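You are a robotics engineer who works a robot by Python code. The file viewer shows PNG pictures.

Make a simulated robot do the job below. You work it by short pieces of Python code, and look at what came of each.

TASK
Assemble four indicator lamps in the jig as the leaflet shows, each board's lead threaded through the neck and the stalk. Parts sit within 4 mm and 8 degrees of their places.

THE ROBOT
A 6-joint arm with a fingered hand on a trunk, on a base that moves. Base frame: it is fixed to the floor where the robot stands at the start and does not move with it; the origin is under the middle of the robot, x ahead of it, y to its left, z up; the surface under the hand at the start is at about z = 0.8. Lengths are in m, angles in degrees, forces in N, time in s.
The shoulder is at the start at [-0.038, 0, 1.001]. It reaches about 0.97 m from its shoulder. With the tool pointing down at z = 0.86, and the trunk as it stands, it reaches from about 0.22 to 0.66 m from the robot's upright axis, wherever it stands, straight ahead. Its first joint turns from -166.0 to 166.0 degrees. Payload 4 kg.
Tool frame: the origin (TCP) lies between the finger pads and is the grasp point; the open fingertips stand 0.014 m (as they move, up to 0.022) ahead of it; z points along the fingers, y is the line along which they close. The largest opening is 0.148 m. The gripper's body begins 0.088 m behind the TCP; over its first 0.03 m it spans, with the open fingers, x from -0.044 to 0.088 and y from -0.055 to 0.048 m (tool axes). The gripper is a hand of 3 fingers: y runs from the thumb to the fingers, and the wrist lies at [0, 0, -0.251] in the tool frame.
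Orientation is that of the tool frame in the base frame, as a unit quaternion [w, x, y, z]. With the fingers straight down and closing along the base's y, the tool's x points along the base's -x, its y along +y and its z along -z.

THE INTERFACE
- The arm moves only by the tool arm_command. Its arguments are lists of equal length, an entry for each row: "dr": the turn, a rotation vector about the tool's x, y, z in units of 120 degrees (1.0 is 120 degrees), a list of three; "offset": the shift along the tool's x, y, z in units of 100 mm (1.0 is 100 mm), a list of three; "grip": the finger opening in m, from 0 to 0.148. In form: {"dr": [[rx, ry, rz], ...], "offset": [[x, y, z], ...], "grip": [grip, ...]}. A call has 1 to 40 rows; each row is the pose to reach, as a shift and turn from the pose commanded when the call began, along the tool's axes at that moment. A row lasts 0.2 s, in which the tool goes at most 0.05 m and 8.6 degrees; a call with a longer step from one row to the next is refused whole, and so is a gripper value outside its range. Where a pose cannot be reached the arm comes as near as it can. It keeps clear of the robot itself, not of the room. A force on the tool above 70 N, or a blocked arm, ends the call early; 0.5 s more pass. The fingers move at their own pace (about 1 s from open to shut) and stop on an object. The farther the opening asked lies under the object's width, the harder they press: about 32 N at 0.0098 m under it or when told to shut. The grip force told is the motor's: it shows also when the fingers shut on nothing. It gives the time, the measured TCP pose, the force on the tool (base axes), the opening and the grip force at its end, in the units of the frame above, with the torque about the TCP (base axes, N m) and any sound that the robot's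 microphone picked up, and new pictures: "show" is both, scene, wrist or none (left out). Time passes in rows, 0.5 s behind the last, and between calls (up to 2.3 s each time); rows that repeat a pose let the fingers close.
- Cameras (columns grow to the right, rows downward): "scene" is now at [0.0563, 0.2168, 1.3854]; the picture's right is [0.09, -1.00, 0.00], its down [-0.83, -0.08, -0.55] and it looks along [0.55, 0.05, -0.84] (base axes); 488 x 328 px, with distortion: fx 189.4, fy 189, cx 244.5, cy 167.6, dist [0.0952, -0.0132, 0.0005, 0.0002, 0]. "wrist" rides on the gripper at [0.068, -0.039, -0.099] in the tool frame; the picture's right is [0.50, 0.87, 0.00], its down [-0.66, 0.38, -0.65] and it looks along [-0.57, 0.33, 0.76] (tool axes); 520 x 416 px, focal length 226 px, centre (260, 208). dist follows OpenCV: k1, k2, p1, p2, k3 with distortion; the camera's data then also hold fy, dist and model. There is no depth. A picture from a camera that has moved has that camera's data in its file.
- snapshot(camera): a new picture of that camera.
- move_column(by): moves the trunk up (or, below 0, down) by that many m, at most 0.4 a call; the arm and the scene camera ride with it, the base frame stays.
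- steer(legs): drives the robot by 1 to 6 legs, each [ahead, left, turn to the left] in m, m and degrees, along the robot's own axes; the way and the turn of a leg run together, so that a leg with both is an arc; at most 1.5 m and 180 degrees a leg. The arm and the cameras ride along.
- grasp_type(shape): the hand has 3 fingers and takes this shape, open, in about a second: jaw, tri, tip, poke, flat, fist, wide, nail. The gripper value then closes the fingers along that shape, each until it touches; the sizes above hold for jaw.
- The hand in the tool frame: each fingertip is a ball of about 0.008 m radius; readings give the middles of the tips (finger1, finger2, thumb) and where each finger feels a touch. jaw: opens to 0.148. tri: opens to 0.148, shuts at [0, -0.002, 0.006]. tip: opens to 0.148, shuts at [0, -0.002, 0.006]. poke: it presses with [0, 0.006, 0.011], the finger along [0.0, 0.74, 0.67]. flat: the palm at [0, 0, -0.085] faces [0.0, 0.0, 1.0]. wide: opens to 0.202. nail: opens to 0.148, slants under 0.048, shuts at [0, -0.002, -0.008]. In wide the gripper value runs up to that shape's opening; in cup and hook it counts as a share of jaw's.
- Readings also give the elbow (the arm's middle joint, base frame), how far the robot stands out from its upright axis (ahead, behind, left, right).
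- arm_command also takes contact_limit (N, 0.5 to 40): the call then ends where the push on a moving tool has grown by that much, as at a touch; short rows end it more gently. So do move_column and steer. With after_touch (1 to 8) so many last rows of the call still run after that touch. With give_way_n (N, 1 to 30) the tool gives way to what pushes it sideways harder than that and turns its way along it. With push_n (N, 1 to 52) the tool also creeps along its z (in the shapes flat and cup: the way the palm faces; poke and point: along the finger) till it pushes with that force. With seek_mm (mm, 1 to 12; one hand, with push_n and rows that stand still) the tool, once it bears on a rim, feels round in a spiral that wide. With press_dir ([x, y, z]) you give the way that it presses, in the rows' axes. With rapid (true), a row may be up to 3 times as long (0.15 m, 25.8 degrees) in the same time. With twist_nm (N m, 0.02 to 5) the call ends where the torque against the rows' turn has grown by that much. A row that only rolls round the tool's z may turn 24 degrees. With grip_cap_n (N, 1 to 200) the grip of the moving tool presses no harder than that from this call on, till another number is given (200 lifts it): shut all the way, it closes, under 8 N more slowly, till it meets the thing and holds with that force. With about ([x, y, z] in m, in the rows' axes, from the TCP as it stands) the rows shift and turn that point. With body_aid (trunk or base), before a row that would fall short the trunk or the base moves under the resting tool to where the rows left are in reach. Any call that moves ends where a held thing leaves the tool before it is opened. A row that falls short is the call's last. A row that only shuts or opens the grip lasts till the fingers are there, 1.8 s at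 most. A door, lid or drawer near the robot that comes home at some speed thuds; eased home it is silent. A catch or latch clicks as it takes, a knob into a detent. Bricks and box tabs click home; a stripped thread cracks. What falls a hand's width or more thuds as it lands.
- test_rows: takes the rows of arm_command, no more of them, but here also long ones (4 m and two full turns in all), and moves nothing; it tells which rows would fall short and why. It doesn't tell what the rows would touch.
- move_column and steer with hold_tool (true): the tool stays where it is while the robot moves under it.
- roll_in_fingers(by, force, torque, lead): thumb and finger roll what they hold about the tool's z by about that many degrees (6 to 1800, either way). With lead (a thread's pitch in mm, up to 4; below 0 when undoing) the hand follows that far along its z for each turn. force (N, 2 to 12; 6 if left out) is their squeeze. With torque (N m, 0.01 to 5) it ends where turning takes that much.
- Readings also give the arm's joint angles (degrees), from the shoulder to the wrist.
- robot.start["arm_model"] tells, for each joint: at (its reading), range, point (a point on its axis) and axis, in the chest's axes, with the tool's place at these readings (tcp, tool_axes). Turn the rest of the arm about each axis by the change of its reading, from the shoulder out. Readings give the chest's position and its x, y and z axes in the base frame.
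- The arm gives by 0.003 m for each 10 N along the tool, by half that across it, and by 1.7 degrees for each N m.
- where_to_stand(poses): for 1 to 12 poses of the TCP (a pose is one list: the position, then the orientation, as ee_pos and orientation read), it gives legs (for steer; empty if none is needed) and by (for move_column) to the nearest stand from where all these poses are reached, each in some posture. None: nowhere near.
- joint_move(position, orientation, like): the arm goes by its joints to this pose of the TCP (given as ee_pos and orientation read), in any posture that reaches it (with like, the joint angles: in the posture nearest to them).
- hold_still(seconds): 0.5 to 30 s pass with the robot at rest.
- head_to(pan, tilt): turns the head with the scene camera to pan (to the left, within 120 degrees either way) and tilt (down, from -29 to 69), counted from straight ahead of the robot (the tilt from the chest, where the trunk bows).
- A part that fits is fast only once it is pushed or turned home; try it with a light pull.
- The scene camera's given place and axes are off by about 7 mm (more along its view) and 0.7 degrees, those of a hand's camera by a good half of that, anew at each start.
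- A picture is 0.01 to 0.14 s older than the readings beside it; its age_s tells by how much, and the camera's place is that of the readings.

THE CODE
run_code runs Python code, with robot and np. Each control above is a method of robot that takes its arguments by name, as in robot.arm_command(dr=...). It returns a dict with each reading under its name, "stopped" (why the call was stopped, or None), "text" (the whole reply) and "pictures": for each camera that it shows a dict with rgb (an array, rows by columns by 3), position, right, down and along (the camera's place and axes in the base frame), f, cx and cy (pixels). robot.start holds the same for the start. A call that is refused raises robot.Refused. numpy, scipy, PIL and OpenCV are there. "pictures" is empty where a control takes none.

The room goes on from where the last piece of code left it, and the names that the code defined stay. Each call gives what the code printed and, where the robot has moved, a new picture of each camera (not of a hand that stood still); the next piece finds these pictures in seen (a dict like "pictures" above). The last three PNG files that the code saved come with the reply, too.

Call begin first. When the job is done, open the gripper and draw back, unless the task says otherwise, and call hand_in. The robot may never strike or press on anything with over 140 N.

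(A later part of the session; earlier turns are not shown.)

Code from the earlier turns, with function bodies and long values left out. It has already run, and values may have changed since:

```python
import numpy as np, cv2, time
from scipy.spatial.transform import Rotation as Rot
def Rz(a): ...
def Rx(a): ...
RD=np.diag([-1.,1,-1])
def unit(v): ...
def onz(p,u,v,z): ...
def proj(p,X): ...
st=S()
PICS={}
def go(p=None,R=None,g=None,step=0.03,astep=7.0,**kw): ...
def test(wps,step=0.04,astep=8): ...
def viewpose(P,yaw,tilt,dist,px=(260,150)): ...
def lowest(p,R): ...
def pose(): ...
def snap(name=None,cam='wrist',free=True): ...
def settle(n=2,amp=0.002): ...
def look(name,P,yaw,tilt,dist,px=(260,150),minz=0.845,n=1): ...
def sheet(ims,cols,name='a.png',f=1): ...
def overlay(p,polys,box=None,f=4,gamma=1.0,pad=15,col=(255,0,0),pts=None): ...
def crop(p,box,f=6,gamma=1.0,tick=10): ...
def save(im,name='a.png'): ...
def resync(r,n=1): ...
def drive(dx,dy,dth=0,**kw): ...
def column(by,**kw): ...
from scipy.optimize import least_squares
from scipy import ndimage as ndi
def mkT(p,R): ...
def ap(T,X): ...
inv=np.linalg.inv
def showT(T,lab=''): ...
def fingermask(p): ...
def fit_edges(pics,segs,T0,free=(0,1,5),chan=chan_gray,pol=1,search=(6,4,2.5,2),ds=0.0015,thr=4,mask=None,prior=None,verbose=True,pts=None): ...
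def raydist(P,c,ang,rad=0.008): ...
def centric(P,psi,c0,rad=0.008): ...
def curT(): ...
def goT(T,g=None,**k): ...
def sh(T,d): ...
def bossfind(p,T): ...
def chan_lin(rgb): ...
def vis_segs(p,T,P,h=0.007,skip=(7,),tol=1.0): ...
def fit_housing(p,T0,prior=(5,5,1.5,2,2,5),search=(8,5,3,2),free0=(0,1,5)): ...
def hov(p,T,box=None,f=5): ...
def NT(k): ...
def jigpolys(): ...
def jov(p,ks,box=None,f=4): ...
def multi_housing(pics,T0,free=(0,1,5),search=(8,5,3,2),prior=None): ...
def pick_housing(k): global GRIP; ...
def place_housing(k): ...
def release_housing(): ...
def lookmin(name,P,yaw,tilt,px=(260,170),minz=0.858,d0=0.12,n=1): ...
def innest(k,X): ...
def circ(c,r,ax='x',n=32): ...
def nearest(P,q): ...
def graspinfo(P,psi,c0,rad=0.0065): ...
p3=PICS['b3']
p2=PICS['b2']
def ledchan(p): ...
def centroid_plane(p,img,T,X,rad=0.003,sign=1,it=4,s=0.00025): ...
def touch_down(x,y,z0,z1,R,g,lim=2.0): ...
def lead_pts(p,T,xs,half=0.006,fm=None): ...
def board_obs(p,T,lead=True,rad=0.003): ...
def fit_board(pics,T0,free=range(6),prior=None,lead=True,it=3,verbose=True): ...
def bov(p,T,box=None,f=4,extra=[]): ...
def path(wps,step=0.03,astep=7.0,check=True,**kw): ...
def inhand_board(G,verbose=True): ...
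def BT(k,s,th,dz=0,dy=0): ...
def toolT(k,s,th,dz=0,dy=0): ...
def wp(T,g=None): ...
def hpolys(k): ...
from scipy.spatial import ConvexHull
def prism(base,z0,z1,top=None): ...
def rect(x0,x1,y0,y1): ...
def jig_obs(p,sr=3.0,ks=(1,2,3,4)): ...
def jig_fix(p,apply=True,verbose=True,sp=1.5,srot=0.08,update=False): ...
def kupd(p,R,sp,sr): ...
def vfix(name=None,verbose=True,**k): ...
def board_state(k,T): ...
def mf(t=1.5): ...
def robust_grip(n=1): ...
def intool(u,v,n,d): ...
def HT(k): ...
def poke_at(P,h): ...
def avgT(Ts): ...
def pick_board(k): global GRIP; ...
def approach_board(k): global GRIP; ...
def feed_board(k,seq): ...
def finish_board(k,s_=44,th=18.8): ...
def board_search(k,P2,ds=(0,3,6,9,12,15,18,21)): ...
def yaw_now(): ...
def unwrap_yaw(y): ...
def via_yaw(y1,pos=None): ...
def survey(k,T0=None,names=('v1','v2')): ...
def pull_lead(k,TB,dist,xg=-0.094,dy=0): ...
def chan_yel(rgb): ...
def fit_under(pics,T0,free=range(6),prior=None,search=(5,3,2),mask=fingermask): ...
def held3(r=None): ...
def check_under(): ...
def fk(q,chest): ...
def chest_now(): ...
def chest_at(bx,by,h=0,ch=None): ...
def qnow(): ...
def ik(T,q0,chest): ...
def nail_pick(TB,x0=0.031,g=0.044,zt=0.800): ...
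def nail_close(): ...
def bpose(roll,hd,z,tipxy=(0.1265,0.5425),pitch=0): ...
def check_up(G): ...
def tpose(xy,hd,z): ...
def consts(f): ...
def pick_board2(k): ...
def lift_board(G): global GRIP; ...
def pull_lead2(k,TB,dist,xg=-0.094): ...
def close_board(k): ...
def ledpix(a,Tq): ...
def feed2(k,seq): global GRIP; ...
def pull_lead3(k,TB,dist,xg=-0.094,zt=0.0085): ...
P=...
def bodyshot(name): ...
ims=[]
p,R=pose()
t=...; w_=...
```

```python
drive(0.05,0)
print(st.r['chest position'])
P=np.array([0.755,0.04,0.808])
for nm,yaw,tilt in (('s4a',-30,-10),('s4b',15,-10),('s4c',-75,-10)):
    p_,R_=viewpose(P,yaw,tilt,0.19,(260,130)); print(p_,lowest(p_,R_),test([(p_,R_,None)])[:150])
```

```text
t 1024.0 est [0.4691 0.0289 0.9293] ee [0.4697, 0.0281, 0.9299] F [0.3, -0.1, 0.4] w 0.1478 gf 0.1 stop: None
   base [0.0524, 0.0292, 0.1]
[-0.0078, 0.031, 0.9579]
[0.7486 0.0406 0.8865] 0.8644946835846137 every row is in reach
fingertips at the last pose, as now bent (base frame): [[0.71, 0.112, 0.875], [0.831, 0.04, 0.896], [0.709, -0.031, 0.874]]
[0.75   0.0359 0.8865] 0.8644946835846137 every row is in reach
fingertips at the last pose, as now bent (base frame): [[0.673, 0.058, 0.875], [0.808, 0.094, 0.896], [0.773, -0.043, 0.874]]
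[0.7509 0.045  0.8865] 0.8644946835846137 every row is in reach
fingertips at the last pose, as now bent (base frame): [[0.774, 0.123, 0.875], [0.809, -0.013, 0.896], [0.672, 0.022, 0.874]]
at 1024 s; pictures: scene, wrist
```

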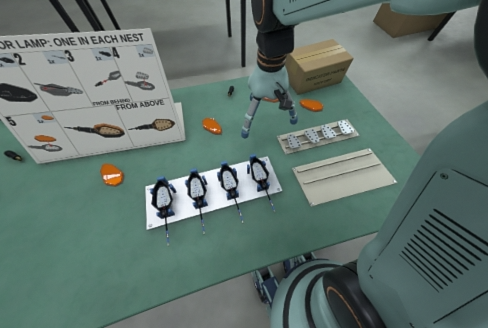

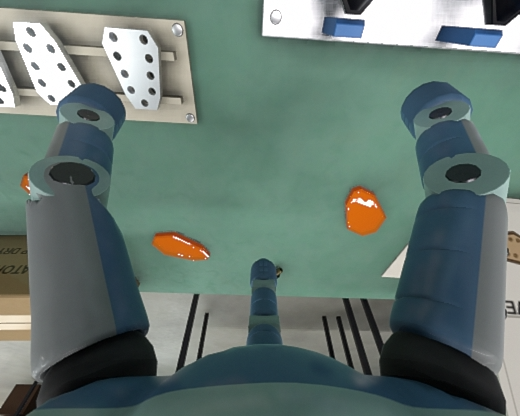

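```python
ps=[]
go(np.array([0.66,0.04,0.92]),quiet=True)
for nm,yaw,tilt in (('s4a',-30,-10),('s4b',15,-10),('s4c',-75,-10)):
    ps.append(look(nm,P,yaw,tilt,0.16,(260,130),minz=0.83)); print(st.r['joint angles'],st.r['chest position'])
sheet([crop(p_,(190,70,330,190),f=4,gamma=0.6) for p_ in ps if p_],3)
```

```text
[-0.8, 52.1, 0.0, 27.0, -0.1, 78.3, -59.2] [-0.0078, 0.031, 0.9579]
s4b would fall short: row 6 (row 6: the arm is stretched; short by 0.002 m and 4.0 degrees; the last pose is in reach with the trunk moved by 0.05 m; with body_aid the robot looks for a place from which the rows are in reach)
fingertips at the last pose, as now bent (base frame): [[0.684, 0.07, 0.849], [0.82, 0.105, 0.87], [0.784, -0.032, 0.848]]
[-0.8, 52.1, 0.0, 27.0, -0.1, 78.3, -59.2] [-0.0078, 0.031, 0.9579]
s4c would fall short: row 6 (row 6: the arm is stretched; short by 0.002 m and 8.0 degrees; the last pose is in reach with the trunk moved by 0.05 m; with body_aid the robot looks for a place from which the rows are in reach)
fingertips at the last pose, as now bent (base frame): [[0.785, 0.112, 0.848], [0.82, -0.024, 0.87], [0.684, 0.011, 0.849]]
[-0.8, 52.1, 0.0, 27.0, -0.1, 78.3, -59.2] [-0.0078, 0.031, 0.9579]
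at 1028 s; pictures: scene, wrist, a.png
```

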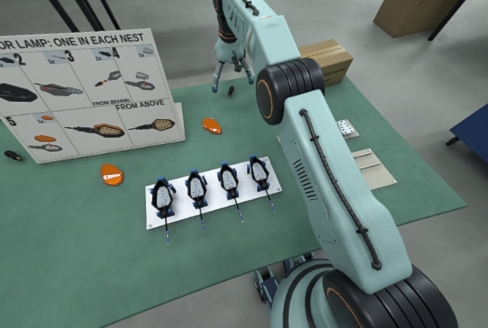

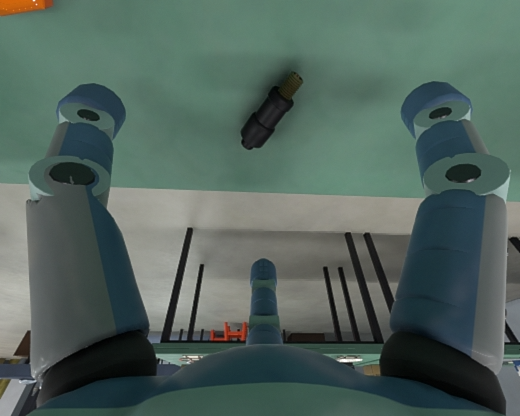

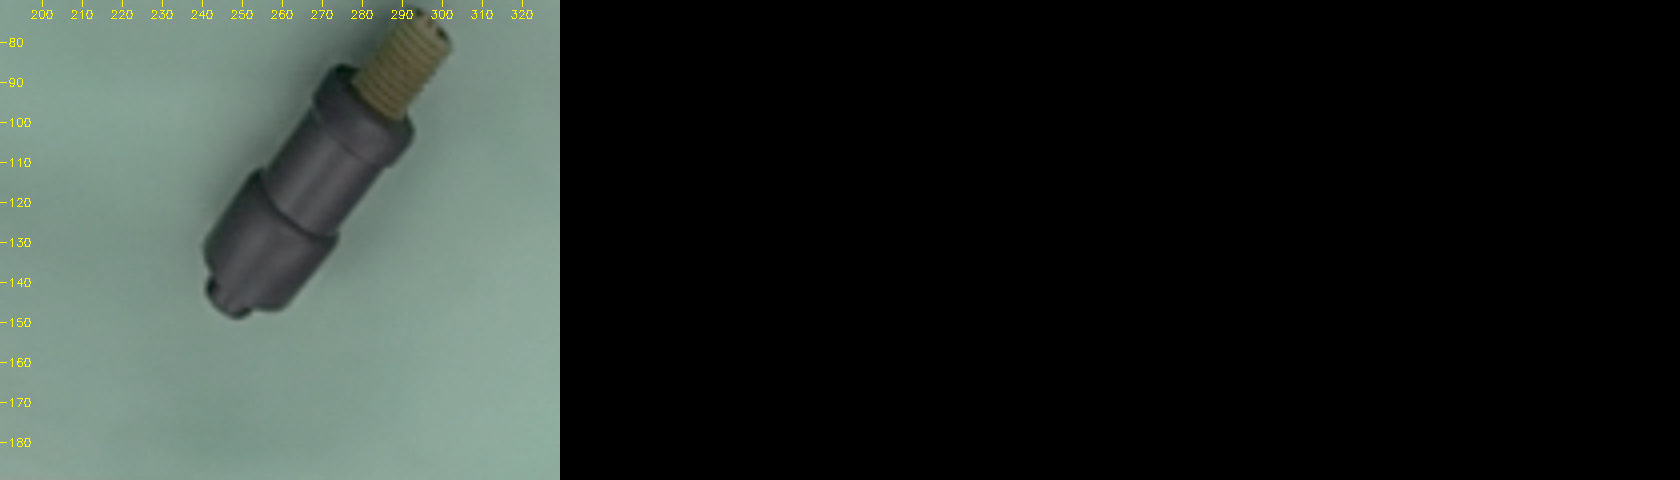

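```python
code='''
SPROF=np.array([5.0,-16,-31,-36,-49, 4.5,8.75,7.25,8.25,4.5])   # x of steps (mm, origin at the spigot shoulder, +x = spigot), radii
def ssegs(pr): 
    xs=np.r_[pr[0],0,pr[1:5]]*1e-3; return [(xs[i],xs[i+1],pr[5+i]*1e-3) for i in range(5)]
def spts(pr,S):
    sg=np.array(ssegs(pr)); i=S[:,0].astype(int); x=sg[i,0]+(sg[i,1]-sg[i,0])*S[:,1]
    return np.c_[x,sg[i,2]*np.cos(S[:,2]),sg[i,2]*np.sin(S[:,2])]
def ssil(p,T,pr,ds=1.5):
    ph=np.arange(72)*np.pi/36; H=[]
    for i in range(5):
        S=np.array([(i,t,a) for t in (0,1) for a in ph]); u=proj(p,ap(T,spts(pr,S))); h=ConvexHull(u).vertices; H.append((S[h],u[h]))
    out=[];N=[]
    for i,(S,u) in enumerate(H):
        for j in range(len(S)):
            k=(j+1)%len(S); d=u[k]-u[j]; L=np.linalg.norm(d); n=np.array([d[1],-d[0]])/L; n*=np.sign(n@(u[j]-u.mean(0)))
            if S[j,1]==S[k,1]:
                if j%3: continue
                c=[(S[j],u[j])]
            else:
                m=max(1,int(L/ds)); c=[((i,S[j,1]+(S[k,1]-S[j,1])*t,S[j,2]),u[j]+d*t) for t in (np.arange(m)+0.5)/m]
            for s,q in c:
                q=q+n*0.8
                if all(cv2.pointPolygonTest(H[m_][1].astype(np.float32),(float(q[0]),float(q[1])),True)<-0.5 for m_ in range(5) if m_!=i): out.append(s); N.append(n)
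    return np.array(out,float),np.array(N),[h[1] for h in H]
def sdelta(T,v):
    """v: shift mm (own axes), turn deg about own y, z, about the stalk's middle"""
    c=mkT(np.array([-0.022,0,0]),np.eye(3)); return T@c@mkT(np.array(v[:3])*1e-3,Rot.from_rotvec([0,v[3],v[4]],degrees=True).as_matrix())@inv(c)
def fit_stalk(pics,T0,prior=(5,5,0.01,0.01,10),prof=False,search=(8,5,3,2),thr=6,mask=True,verbose=True,extra=None):
    pr0=SPROF.copy(); x=np.zeros(15 if prof else 5)
    Gs=[cv2.GaussianBlur(np.sqrt(p['rgb'][...,1].astype(np.float32))*16,(0,0),0.6) for p in pics]; Ms=[fingermask(p) if mask is True else (mask(p) if mask else None) for p in pics]
    get=lambda x:(sdelta(T0,x[:5]),pr0+(x[5:] if prof else 0))
    for sr in search:
        T,pr=get(x); data=[]
        for p,g,m in zip(pics,Gs,Ms):
            S,n,_=ssil(p,T,pr); u=proj(p,ap(T,spts(pr,S)))
            ss=np.arange(-sr-0.5,sr+0.51,0.125); Q=u[:,None]+ss[None,:,None]*n[:,None]
            val=ndi.map_coordinates(g,[Q[...,1],Q[...,0]],order=3,mode='nearest'); gr=val[:,8:]-val[:,:-8]; sc=ss[4:-4]
            j=gr.argmax(1); ok=(gr.max(1)>thr)&(j>0)&(j<len(sc)-1)&(u[:,0]>2)&(u[:,1]>2)&(u[:,0]<517)&(u[:,1]<413); e=u+sc[j][:,None]*n
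            if m is not None:
                for q in (e,u): ok&=~m[np.clip(q[:,1].round().astype(int),0,415),np.clip(q[:,0].round().astype(int),0,519)]
            data.append((p,S[ok],e[ok],n[ok]))
        def f(x):
            T,pr=get(x); r=[((proj(p,ap(T,spts(pr,S)))-e)*n).sum(1) for p,S,e,n in data if len(S)]
            r.append(x[:5]/np.array(prior)*0.4)
            if prof: r.append(x[5:]/3*0.4)
            if extra: r.append(extra(T))
            return np.concatenate(r)
        sol=least_squares(f,x,loss='soft_l1',f_scale=max(0.3,sr/6)); x=sol.x
    T,pr=get(x); st.sdata=data
    sd=np.sqrt(np.diag(inv(sol.jac.T@sol.jac)))*0.4
    if verbose: print('stalk fit',x[:5].round(2),'n',[len(d[1]) for d in data],'med',np.median(np.abs(sol.fun)).round(2),'sd',sd[:5].round(2), pr.round(2) if prof else '')
    return (T,pr) if prof else T
def sov(p,T,box=None,f=6,gamma=0.6,extra=[],pts=True):
    S,n,H=ssil(p,T,SPROF,ds=1.0); u=proj(p,ap(T,spts(SPROF,S)))
    if box is None: box=(max(0,int(u[:,0].min())-20),max(0,int(u[:,1].min())-20),min(520,int(u[:,0].max())+20),min(416,int(u[:,1].max())+20))
    im=overlay(p,[ap(T,[[0.005,0,0]])]+list(extra),box=box,f=f,gamma=gamma)
    for q in (u-box[:2]+0.5)*f-0.5: cv2.circle(im,(int(q[0]*16),int(q[1]*16)),16,(255,0,0),-1,cv2.LINE_AA,4)
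    return im
def stalk_init(p,spig,brass,z=0.8086):
    A=onz(p,*spig,z); B=onz(p,*brass,z); d=unit(A-B); R=Rz(np.degrees(np.arctan2(d[1],d[0])))
    return mkT((A+B)/2+d*0.022,R)
'''
open('lib10.py','w').write(code); exec(code)
p=PICS['s4a']; T0=stalk_init(p,(247,144),(296,77)); showT(T0)
T1,pr=fit_stalk([p],T0,prof=True); showT(T1)
old=SPROF.copy(); SPROF=pr
save(sov(p,T1,f=10))
```

```text
pos [766.8  33.  808.6] ypr [-33.49   0.     0.  ]
stalk fit [-1.69  0.07 -0.    0.   -0.63] n [125] med 0.08 sd [0.2  0.03 0.01 0.01 0.13] [  6.57 -14.5  -30.27 -34.81 -47.32   4.52   8.8    7.18   7.81   4.23]
 pos [765.3  33.8 808.6] ypr [-34.12   0.    -0.  ]
at 1028 s; pictures: a.png
```

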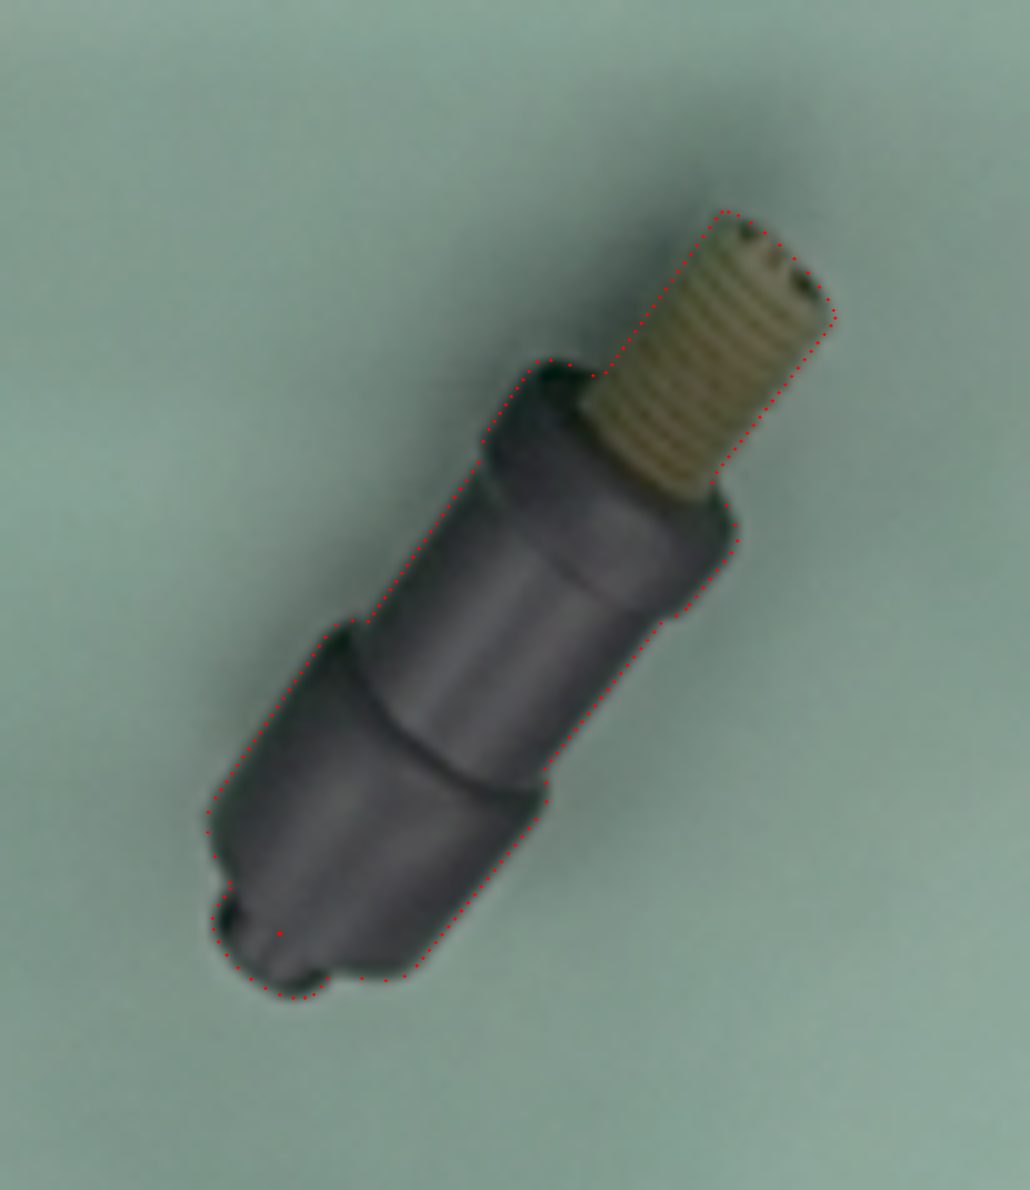

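```python
SPROF=np.array([6.5,-14.5,-30.3,-34.8,-47.3,4.5,8.7,7.15,7.8,4.2])
S4=fit_stalk([p],T1,search=(3,2)); showT(S4)
GS=mkT(np.array([-0.0257,-0.0045,0.0068]),Rz(-8.2)@Rx(180))
def tilted(T,ang,hd):
    """lean the tool so that its z points outward along heading hd"""
    ax=Rz(hd)@[0,-1,0]; T=T.copy(); T[:3,:3]=Rot.from_rotvec(ax*np.radians(ang)).as_matrix()@T[:3,:3]; return T
go(np.array([0.62,0.04,0.90]),Rz(-30)@RD,0.05,quiet=True)
via_yaw(-222); print(st.r['joint angles'])
for ang in (0,3,5,7,9):
    Tg=tilted(S4@GS,ang,0); print(ang,Tg[:3,2].round(2),test([wp(sh(Tg,(0,0,0.03))),wp(Tg)])[:170])
```

```text
stalk fit [-0.01 -0.    0.   -0.   -0.02] n [126] med 0.13 sd [0.05 0.03 0.01 0.01 0.12] 
 pos [765.2  33.8 808.6] ypr [-34.14  -0.    -0.  ]
[-1.1, 25.6, 0.0, 70.3, -0.5, 71.8, 37.3]
0 [ 0. -0. -1.] would fall short: row 12, 13, 14 (row 12: the arm is stretched; short by 0.005 m and 3.0 degrees; the last pose is in reach with the trunk moved by 0.15 m; with body_aid 
3 [ 0.05 -0.   -1.  ] every row is in reach
fingertips at the last pose, as now bent (base frame): [[0.753, 0.013, 0.81], [0.711, 0.051, 0.808], [0.765, 0.068, 0.811]]
5 [ 0.09 -0.   -1.  ] every row is in reach
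fingertips at the last pose, as now bent (base frame): [[0.753, 0.013, 0.811], [0.711, 0.052, 0.807], [0.765, 0.068, 0.812]]
7 [ 0.12 -0.   -0.99] every row is in reach
fingertips at the last pose, as now bent (base frame): [[0.753, 0.013, 0.811], [0.711, 0.051, 0.806], [0.765, 0.068, 0.812]]
9 [ 0.16 -0.   -0.99] every row is in reach
fingertips at the last pose, as now bent (base frame): [[0.753, 0.013, 0.811], [0.712, 0.052, 0.805], [0.765, 0.068, 0.813]]
at 1033 s; pictures: scene, wrist
```

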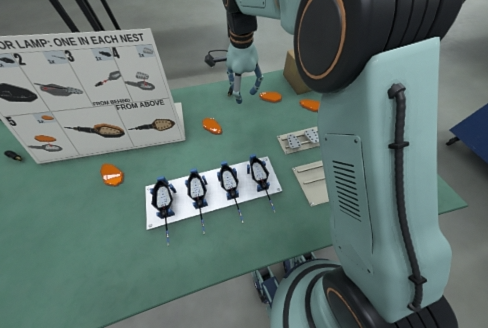

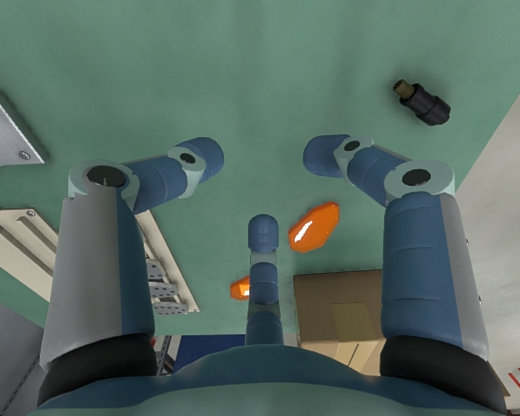

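```python
def stalk_down(S,tilt=0,hd=0,g=0.05,G=None):
    G=GS if G is None else G
    Tg=tilted(S@G,tilt,hd)
    goT(sh(Tg,(0,0,0.06)),g,quiet=True); goT(sh(Tg,(0,0,0.028)),g,quiet=True); snap(); settle(1); a=snap()
    S1=fit_stalk([a],S,search=(6,4,2.5,2)); showT(S1,'stalk')
    if np.linalg.norm(S1[:3,3]-S[:3,3])>0.006: save(sov(a,S1,box=(130,60,400,300),f=4)); raise RuntimeError('moved')
    Tg=tilted(S1@G,tilt,hd)
    goT(sh(Tg,(0,0,0.008)),g,step=0.005,contact_limit=2.5,quiet=True)
    r=goT(sh(Tg,(0,0,-0.002)),g,step=0.0015,contact_limit=2,quiet=True)
    p,R=pose(); go(p+[0,0,0.0006],R,g,quiet=True)
    a=snap(); S2=fit_stalk([a],S1,search=(4,2.5,2)); showT(inv(S2)@curT(),'tool in stalk')
    return a,S2
a,S2=stalk_down(S4,4,0)
save(sov(a,S2,box=(150,80,380,280),f=5))
```

```text
stalk fit [ 1.94  1.3   0.   -0.   -0.06] n [132] med 0.13 sd [0.06 0.03 0.01 0.01 0.12] 
stalk pos [767.6  33.8 808.6] ypr [-34.2  -0.   -0. ]
t 1042.0 est [0.7435 0.0449 0.8166] ee [0.7435, 0.0449, 0.8167] F [-0.7, 0.1, 1.4] w 0.0509 gf 0.1 stop: stopped in row 7: the force on the tool changed by as much as was asked; the commanded pose now lies on the row's line, as far along as the tool got
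   > touch: [-, [-0.0252, 0.0199, 0.0153], -]
   > stopped in row 7: the force on the tool changed by as much as was asked; the commanded pose now lies on the row's line, as far along as the tool got
stalk fit [ 0.06  0.38 -0.   -0.    0.08] n [135] med 0.24 sd [0.07 0.03 0.01 0.01 0.11] 
tool in stalk pos [-26.3  -4.5   8.6] ypr [  -8.01   -2.9  -177.4 ]
at 1042 s; pictures: scene, wrist, a.png
```

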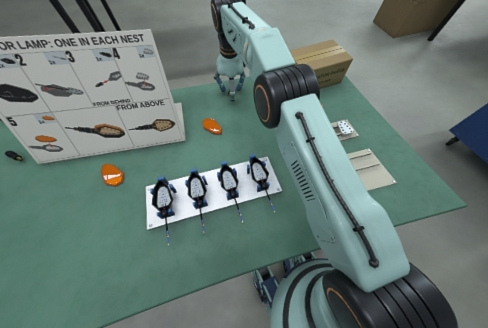

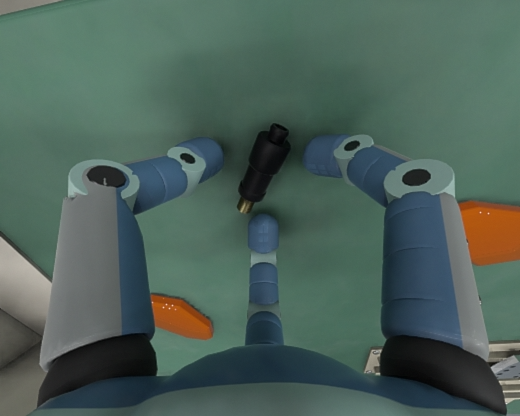

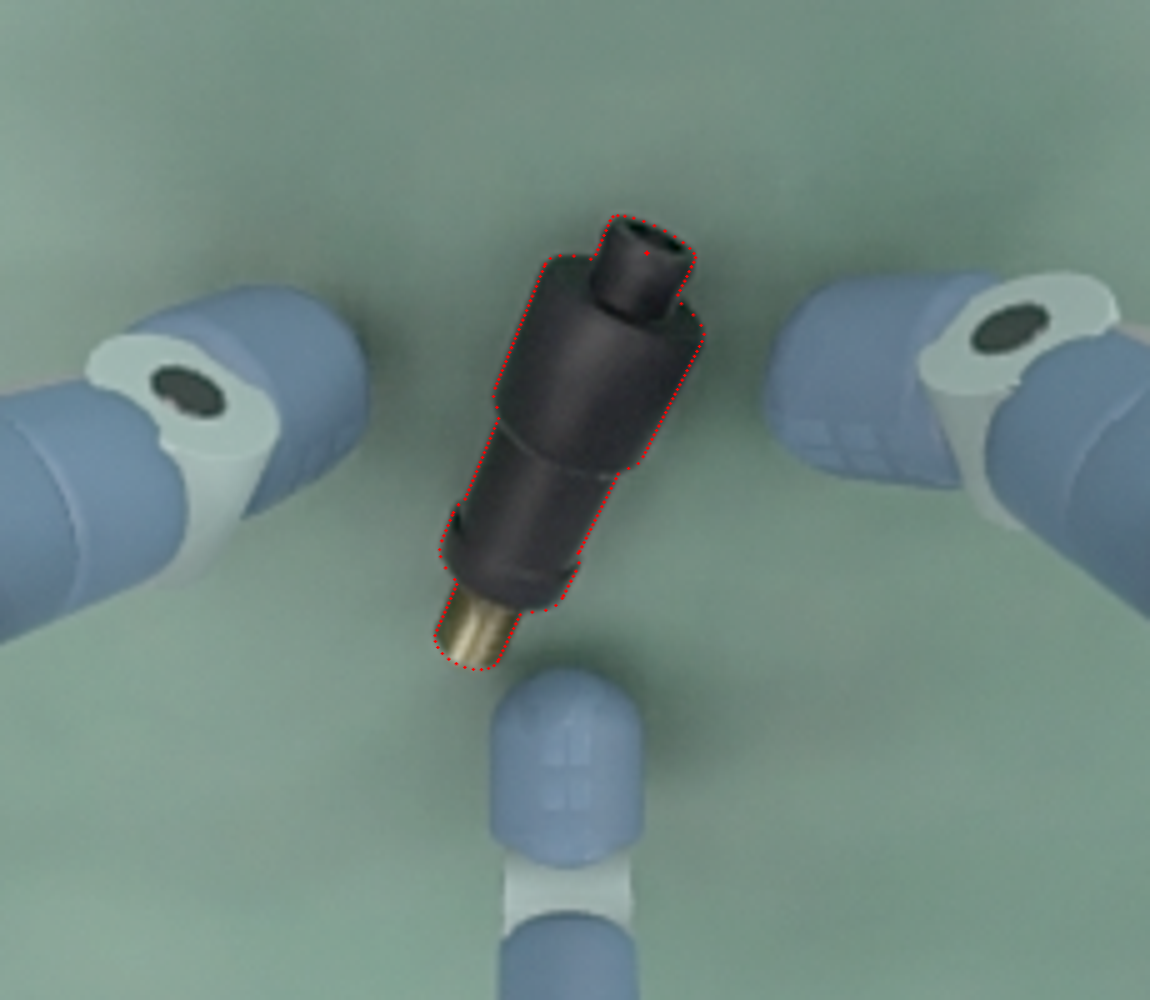

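```python
go(None,None,0.032,quiet=True); p,R=pose(); r=go(p-[0,0,0.0009],R,0.032,contact_limit=2)
r=go(g=0,grip_cap_n=8); print(r['fingertips'])
a=snap(); S3=fit_stalk([a],S2,search=(5,3,2),prior=(3,3,0.5,2,5)); showT(inv(S3)@curT(),'tool in stalk')
save(sov(a,S3,box=(150,80,380,280),f=5))
```

```text
t 1044.0 est [0.7432 0.0443 0.8167] ee [0.7434, 0.0433, 0.8169] F [-0.1, -0.8, -0.1] w 0.0314 gf 0.0 stop: None
   > touch: [-, [-0.0168, 0.0157, 0.015], -]
t 1045.4 est [0.7432 0.0443 0.8167] ee [0.7434, 0.0433, 0.8167] F [0.4, 0.8, 0.5] w 0.0196 gf 8.6 stop: None
   > mean force: [-0.08, -0.05, 0.24]
   > touch: [[0.0106, 0.0014, 0.0049], [-0.0106, 0.0054, 0.007], [0.001, -0.0129, 0.0059]]
[[0.0115, 0.0081, 0.0037], [-0.0129, 0.0091, 0.0048], [-0.0001, -0.018, 0.0063]]
stalk fit [ 1.97 -0.85  0.45 -2.69  2.61] n [79] med 0.21 sd [0.15 0.07 0.39 0.76 0.15] 
tool in stalk pos [-28.   -4.4   8.1] ypr [ -10.59   -0.22 -177.82]
at 1045 s; pictures: scene, wrist, a.png
```

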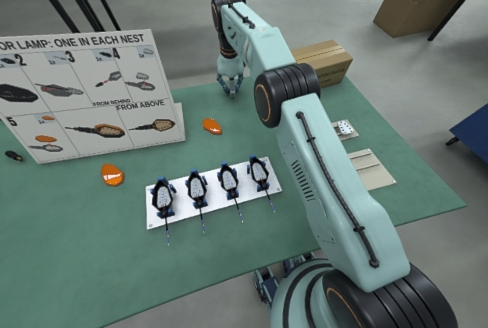

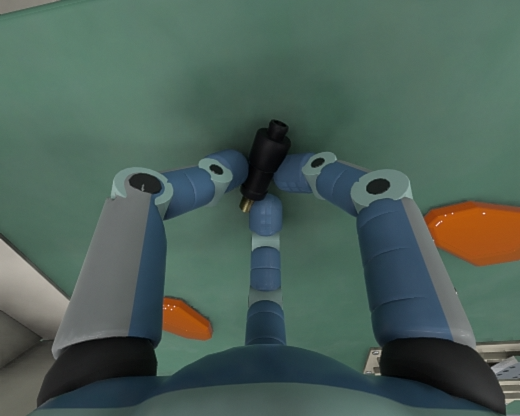

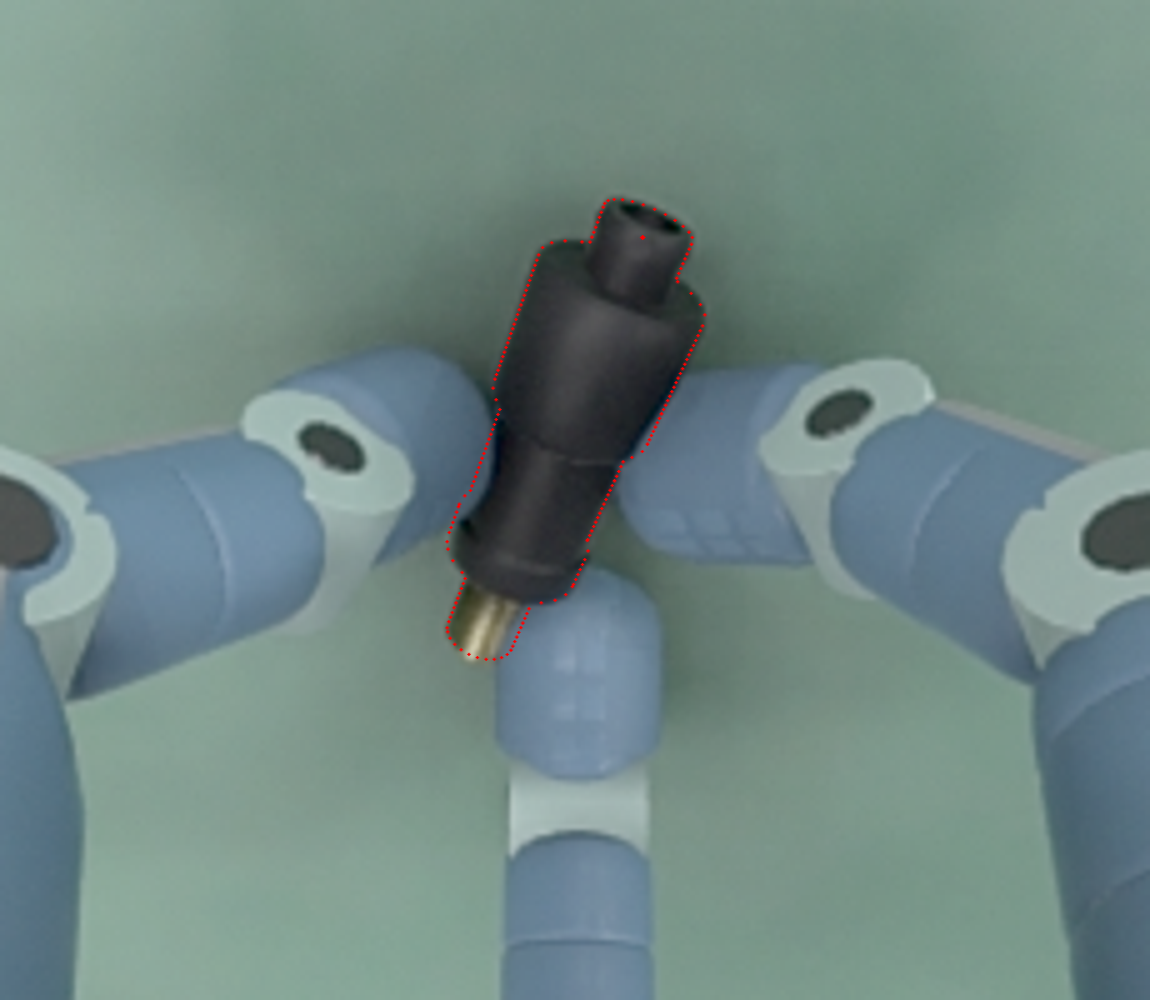

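```python
def inhand_stalk(G,prior=(3,3,1.5,3,5),**k):
    a=snap(); S=fit_stalk([a],curT()@inv(G),search=(5,3,2),prior=prior,**k); G=inv(S)@curT(); showT(G,'   tool in stalk'); return a,S,G
G=inv(S3)@curT()
p,R=pose(); go(p+[-0.008,0,0.015],R,0,step=0.006); a,S,G=inhand_stalk(G)
go(g=0,grip_cap_n=15); a,S,G=inhand_stalk(G)
robot.hold_still(seconds=3); a,S,G=inhand_stalk(G)
assert held3()
Tg=mkT(np.array([0.53,0.04,0.832]),Rz(-183.2-8)@RD)
goT(Tg,0,step=0.02); a,S,G=inhand_stalk(G)
save(sov(a,S,box=(150,80,380,280),f=5))
```

```text
t 1046.4 est [0.7351 0.0441 0.8322] ee [0.7354, 0.0439, 0.8331] F [0.4, 0.6, -0.4] w 0.0197 gf 8.4 stop: None
   > touch: [[0.0119, 0.0022, 0.0054], [-0.0113, 0.0037, 0.0068], [0.001, -0.0138, 0.0056]]
stalk fit [ 0.18  0.36  0.3   0.72 -1.11] n [84] med 0.13 sd [0.15 0.06 0.34 0.62 0.13] 
   tool in stalk pos [-28.2  -4.9   7.8] ypr [  -9.48   -0.93 -177.69]
t 1046.8 est [0.7352 0.0441 0.8322] ee [0.7355, 0.0439, 0.8331] F [0.3, 0.3, 0.2] w 0.0193 gf 14.7 stop: None
   > mean force: [-0.27, 0.18, 0.07]
   > touch: [[0.0107, 0.0021, 0.0029], [-0.0099, 0.0036, 0.0048], [0.0006, -0.0138, 0.006]]
stalk fit [ 0.26  0.06  0.25 -0.57 -0.12] n [79] med 0.13 sd [0.14 0.06 0.34 0.66 0.14] 
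   tool in stalk pos [-28.3  -5.    7.6] ypr [  -9.36   -0.37 -177.79]
stalk fit [ 0.33  0.66  0.2  -0.36  0.11] n [78] med 0.13 sd [0.15 0.06 0.35 0.67 0.14] 
   tool in stalk pos [-28.6  -5.6   7.4] ypr [  -9.47   -0.01 -177.85]
t 1052.5 est [0.5301 0.0404 0.8313] ee [0.5302, 0.0406, 0.8309] F [0.5, 0.6, 0.4] w 0.0197 gf 14.7 stop: None
   > touch: [[0.012, 0.0007, 0.0059], [-0.0097, 0.0023, 0.0049], [0.0009, -0.0138, 0.0059]]
stalk fit [ 0.23  0.04 -0.16  0.76 -0.11] n [82] med 0.22 sd [0.15 0.06 0.34 0.62 0.14] 
   tool in stalk pos [-29.   -5.7   7.5] ypr [  -9.36   -0.76 -177.72]
at 1052 s; pictures: scene, wrist, a.png
```

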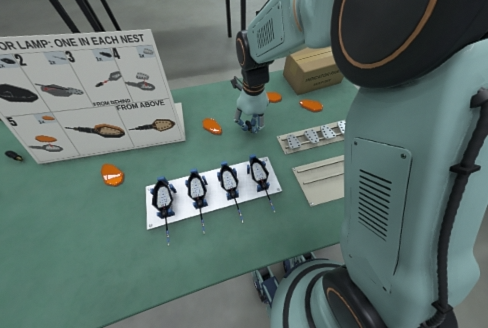

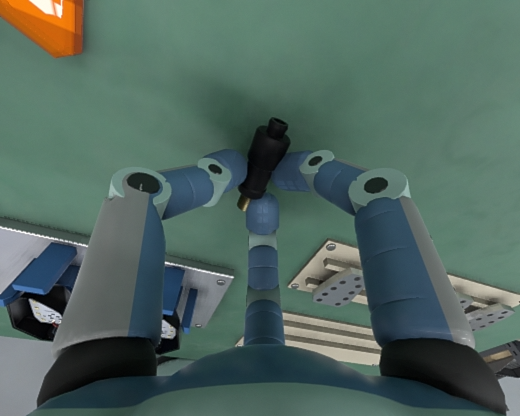

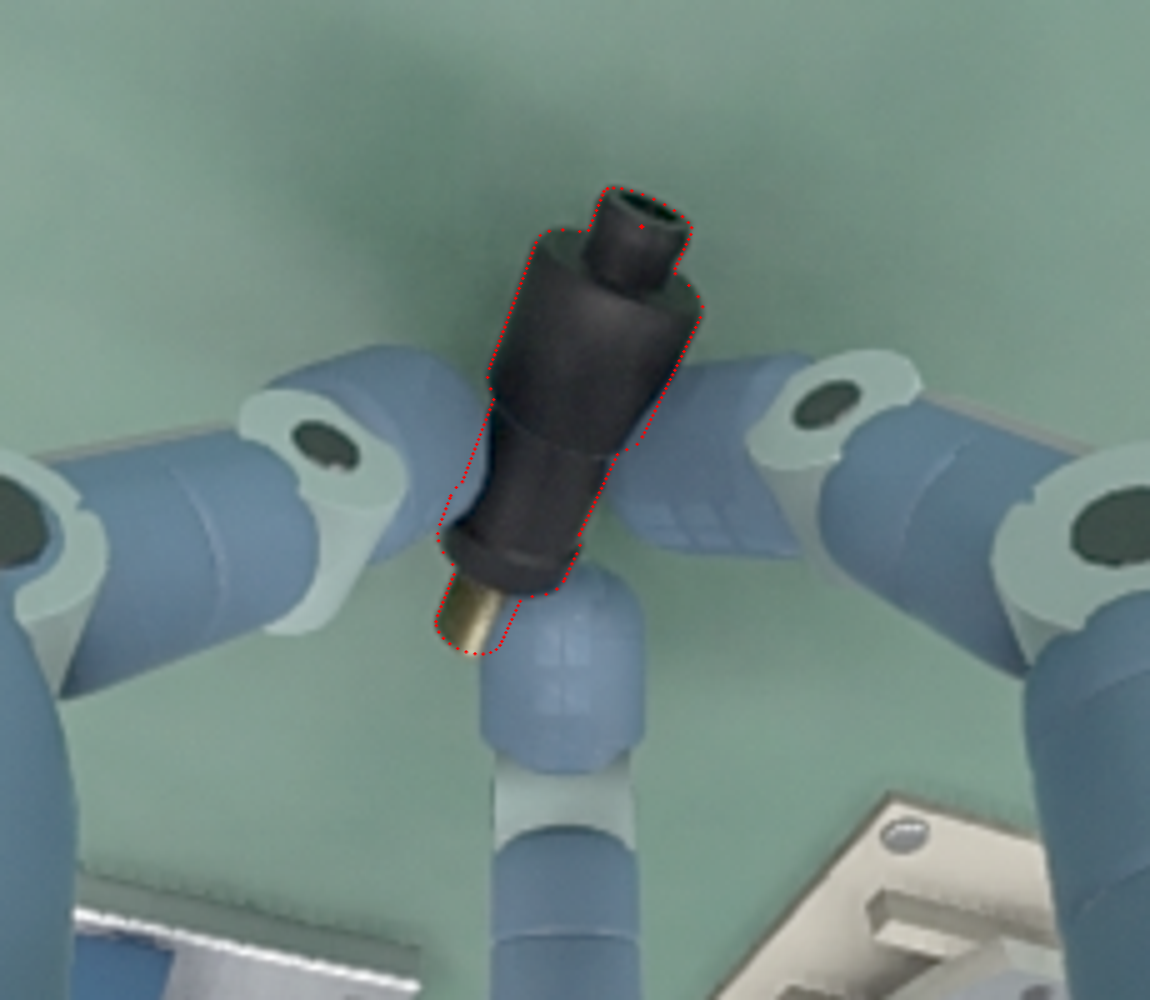

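```python
p,R=pose(); r=go(np.r_[p[:2],0.819],R,0,step=0.004,quiet=True); r=go(np.r_[p[:2],0.813],R,0,step=0.001,contact_limit=2)
p,R=pose(); go(p+[0,0,0.0004],R,0,quiet=True); p,R=pose()
path([(p,R,g) for g in (0.02,0.024,0.03,0.04,0.05)],quiet=True); snap(); a0=snap('c0')
S0=curT()@inv(G); 
go(p+[0,0,0.025],R,0.05,step=0.008,quiet=True); snap(); settle(1); a1=snap('c1')
go(p+[0,0,0.06],R,0.148,quiet=True)
Sx=fit_stalk([a1],mkT(np.r_[S0[:2,3],0.809],Rz(np.degrees(np.arctan2(S0[1,0],S0[0,0])))),search=(10,6,3,2)); showT(Sx)
P=np.ravel(ap(Sx,[-0.022,0,0])); ps=[a0,a1]
for nm,yaw,tilt in (('c2',-210,-15),('c3',-120,-15),('c4',-30,-15),('c5',50,-15)):
    via_yaw(yaw); q=look(nm,P,yaw,tilt,0.155,(260,170),minz=0.83)
    if q: ps.append(q)
sheet([sov(q,Sx,box=(200,90,330,230),f=4) for q in ps],3)
```

```text
t 1055.2 est [0.5293 0.0425 0.816 ] ee [0.5293, 0.0425, 0.8161] F [0.5, -0.2, 2.3] w 0.0197 gf 15.2 stop: stopped in row 5: the force on the tool changed by as much as was asked; the commanded pose now lies on the row's line, as far along as the tool got
   > touch: [[0.0118, 0.0007, 0.0048], [-0.0113, 0.002, 0.0056], [0.0008, -0.0132, 0.0064]]
   > stopped in row 5: the force on the tool changed by as much as was asked; the commanded pose now lies on the row's line, as far along as the tool got
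stalk fit [-0.36 -0.62 -0.   -0.   -0.73] n [134] med 0.24 sd [0.07 0.03 0.01 0.01 0.12] 
 pos [558.3  45.1 809. ] ypr [-2.99 -0.    0.  ]
Traceback (most recent call last):
  File "code156", line 10, in <module>
    via_yaw(yaw); q=look(nm,P,yaw,tilt,0.155,(260,170),minz=0.83)
                    ~~~~^^^^^^^^^^^^^^^^^^^^^^^^^^^^^^^^^^^^^^^^^
AssertionError: 0.8161973412899017
at 1061 s; pictures: scene, wrist
```

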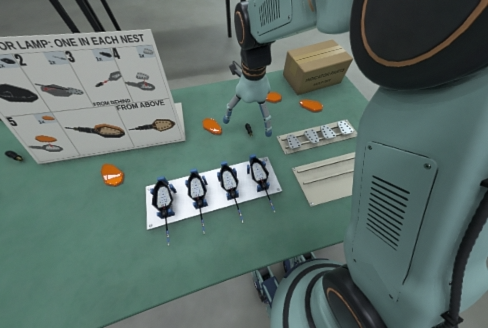

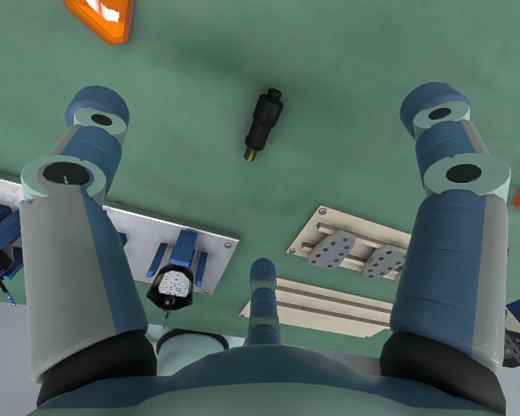

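```python
for nm,yaw,tilt in (('c2',-210,-10),('c3',-120,-10),('c4',-30,-10),('c5',50,-10)):
    q=lookmin(nm,P,yaw,tilt,px=(260,170),minz=0.835)
    if q: ps.append(q)
    p,R=pose(); go(p+[0,0,0.02],R,quiet=True)
sheet([sov(q,Sx,box=(200,100,330,230),f=4) for q in ps],3)
```

```text
c2 dist 0.177
c3 dist 0.177
c4 dist 0.177
c5 dist 0.177
at 1078 s; pictures: scene, wrist, a.png
```

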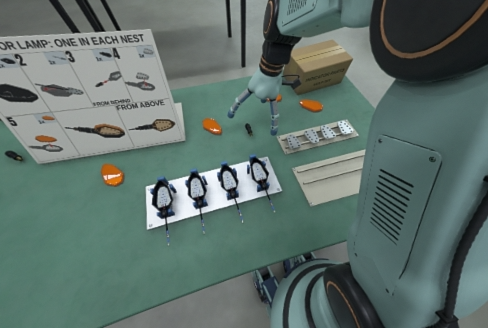

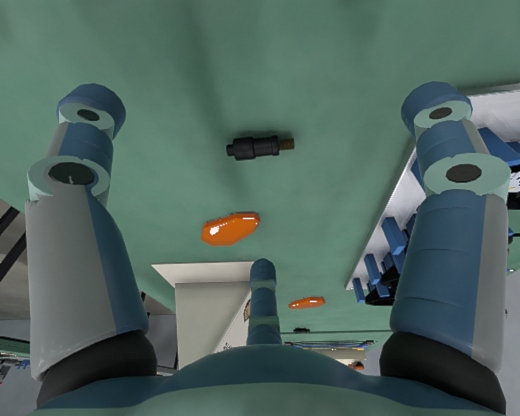

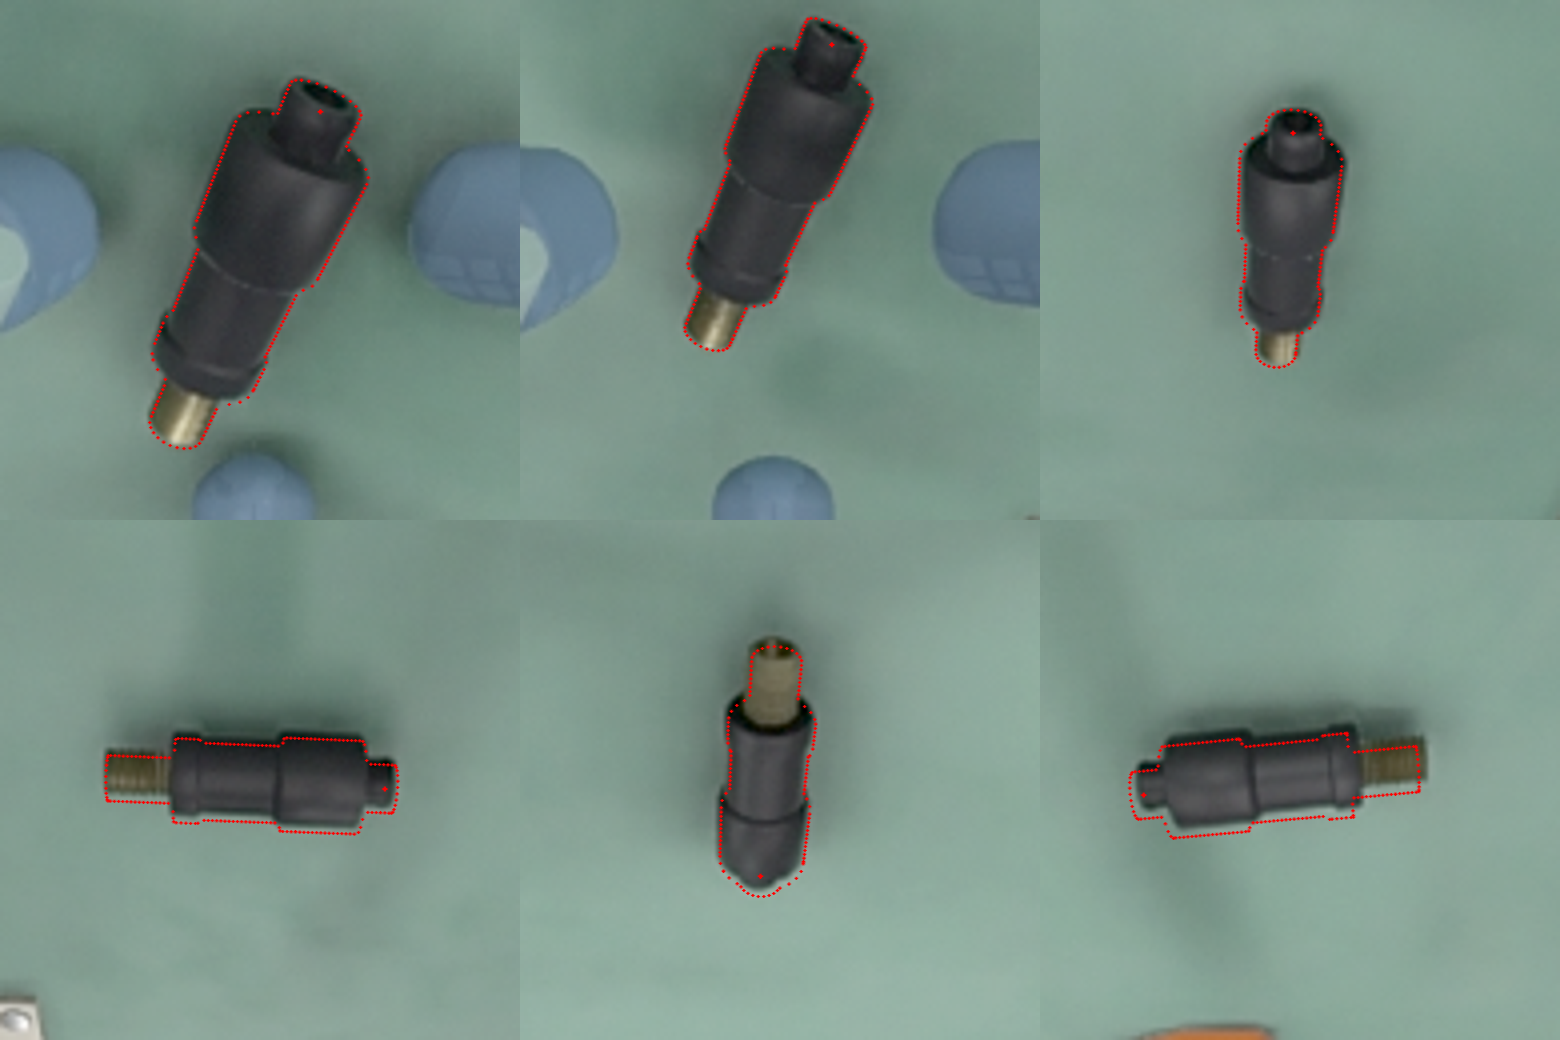

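```python
Sm,pr=fit_stalk(ps,Sx,prior=(5,5,3,5,5),prof=True,search=(4,3,2,2)); showT(Sm)
SPROF=pr.copy()
for q in ps:
    Sq=fit_stalk([q],Sm,prior=(5,5,0.01,0.01,5),search=(3,2))
for q in ps[:2]:
    Sq=fit_stalk([q],Sm,prior=(5,5,5,5,5),search=(3,2))
Sq,pr2=fit_stalk(ps[:1],Sm,prior=(5,5,0.01,0.01,5),prof=True,search=(3,2,2))
save(crop(ps[0],(260,112,300,145),f=24,gamma=0.45,tick=5))
sheet([sov(q,Sm,box=(200,100,330,230),f=4) for q in ps],3,'b.png')
```

```text
stalk fit [-0.6  -0.36 -2.2  -0.22  0.02] n [128, 132, 93, 126, 89, 122] med 0.25 sd [0.08 0.02 0.04 0.15 0.07] [  6.41 -14.84 -30.01 -35.1  -47.47   4.52   8.88   7.19   7.82   4.38]
 pos [557.7  44.8 806.9] ypr [-2.97 -0.22 -0.  ]
stalk fit [ 0.06  0.2   0.    0.   -0.11] n [128] med 0.14 sd [0.06 0.03 0.01 0.01 0.11] 
stalk fit [-0.04 -0.03  0.    0.   -0.01] n [132] med 0.13 sd [0.06 0.03 0.01 0.01 0.11] 
stalk fit [-0.56 -0.35 -0.   -0.    0.03] n [92] med 0.13 sd [0.09 0.05 0.01 0.01 0.17] 
stalk fit [ 0.35  0.04  0.   -0.   -0.16] n [127] med 0.12 sd [0.06 0.05 0.01 0.01 0.19] 
stalk fit [ 0.66 -0.09 -0.    0.    0.03] n [88] med 0.12 sd [0.1  0.04 0.01 0.01 0.17] 
stalk fit [-0.78 -0.07  0.   -0.    0.11] n [123] med 0.13 sd [0.07 0.05 0.01 0.01 0.19] 
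stalk fit [ 0.26  0.29  0.45 -0.07 -0.05] n [129] med 0.13 sd [0.12 0.06 0.25 0.51 0.14] 
stalk fit [ 0.11  0.04  0.42  0.19 -0.05] n [132] med 0.12 sd [0.13 0.07 0.34 0.63 0.15] 
stalk fit [ 0.03  0.18 -0.   -0.   -0.04] n [130] med 0.11 sd [0.12 0.03 0.01 0.01 0.1 ] [  6.44 -14.66 -29.51 -35.   -47.44   4.58   8.94   7.18   7.89   4.6 ]
at 1078 s; pictures: a.png, b.png
```

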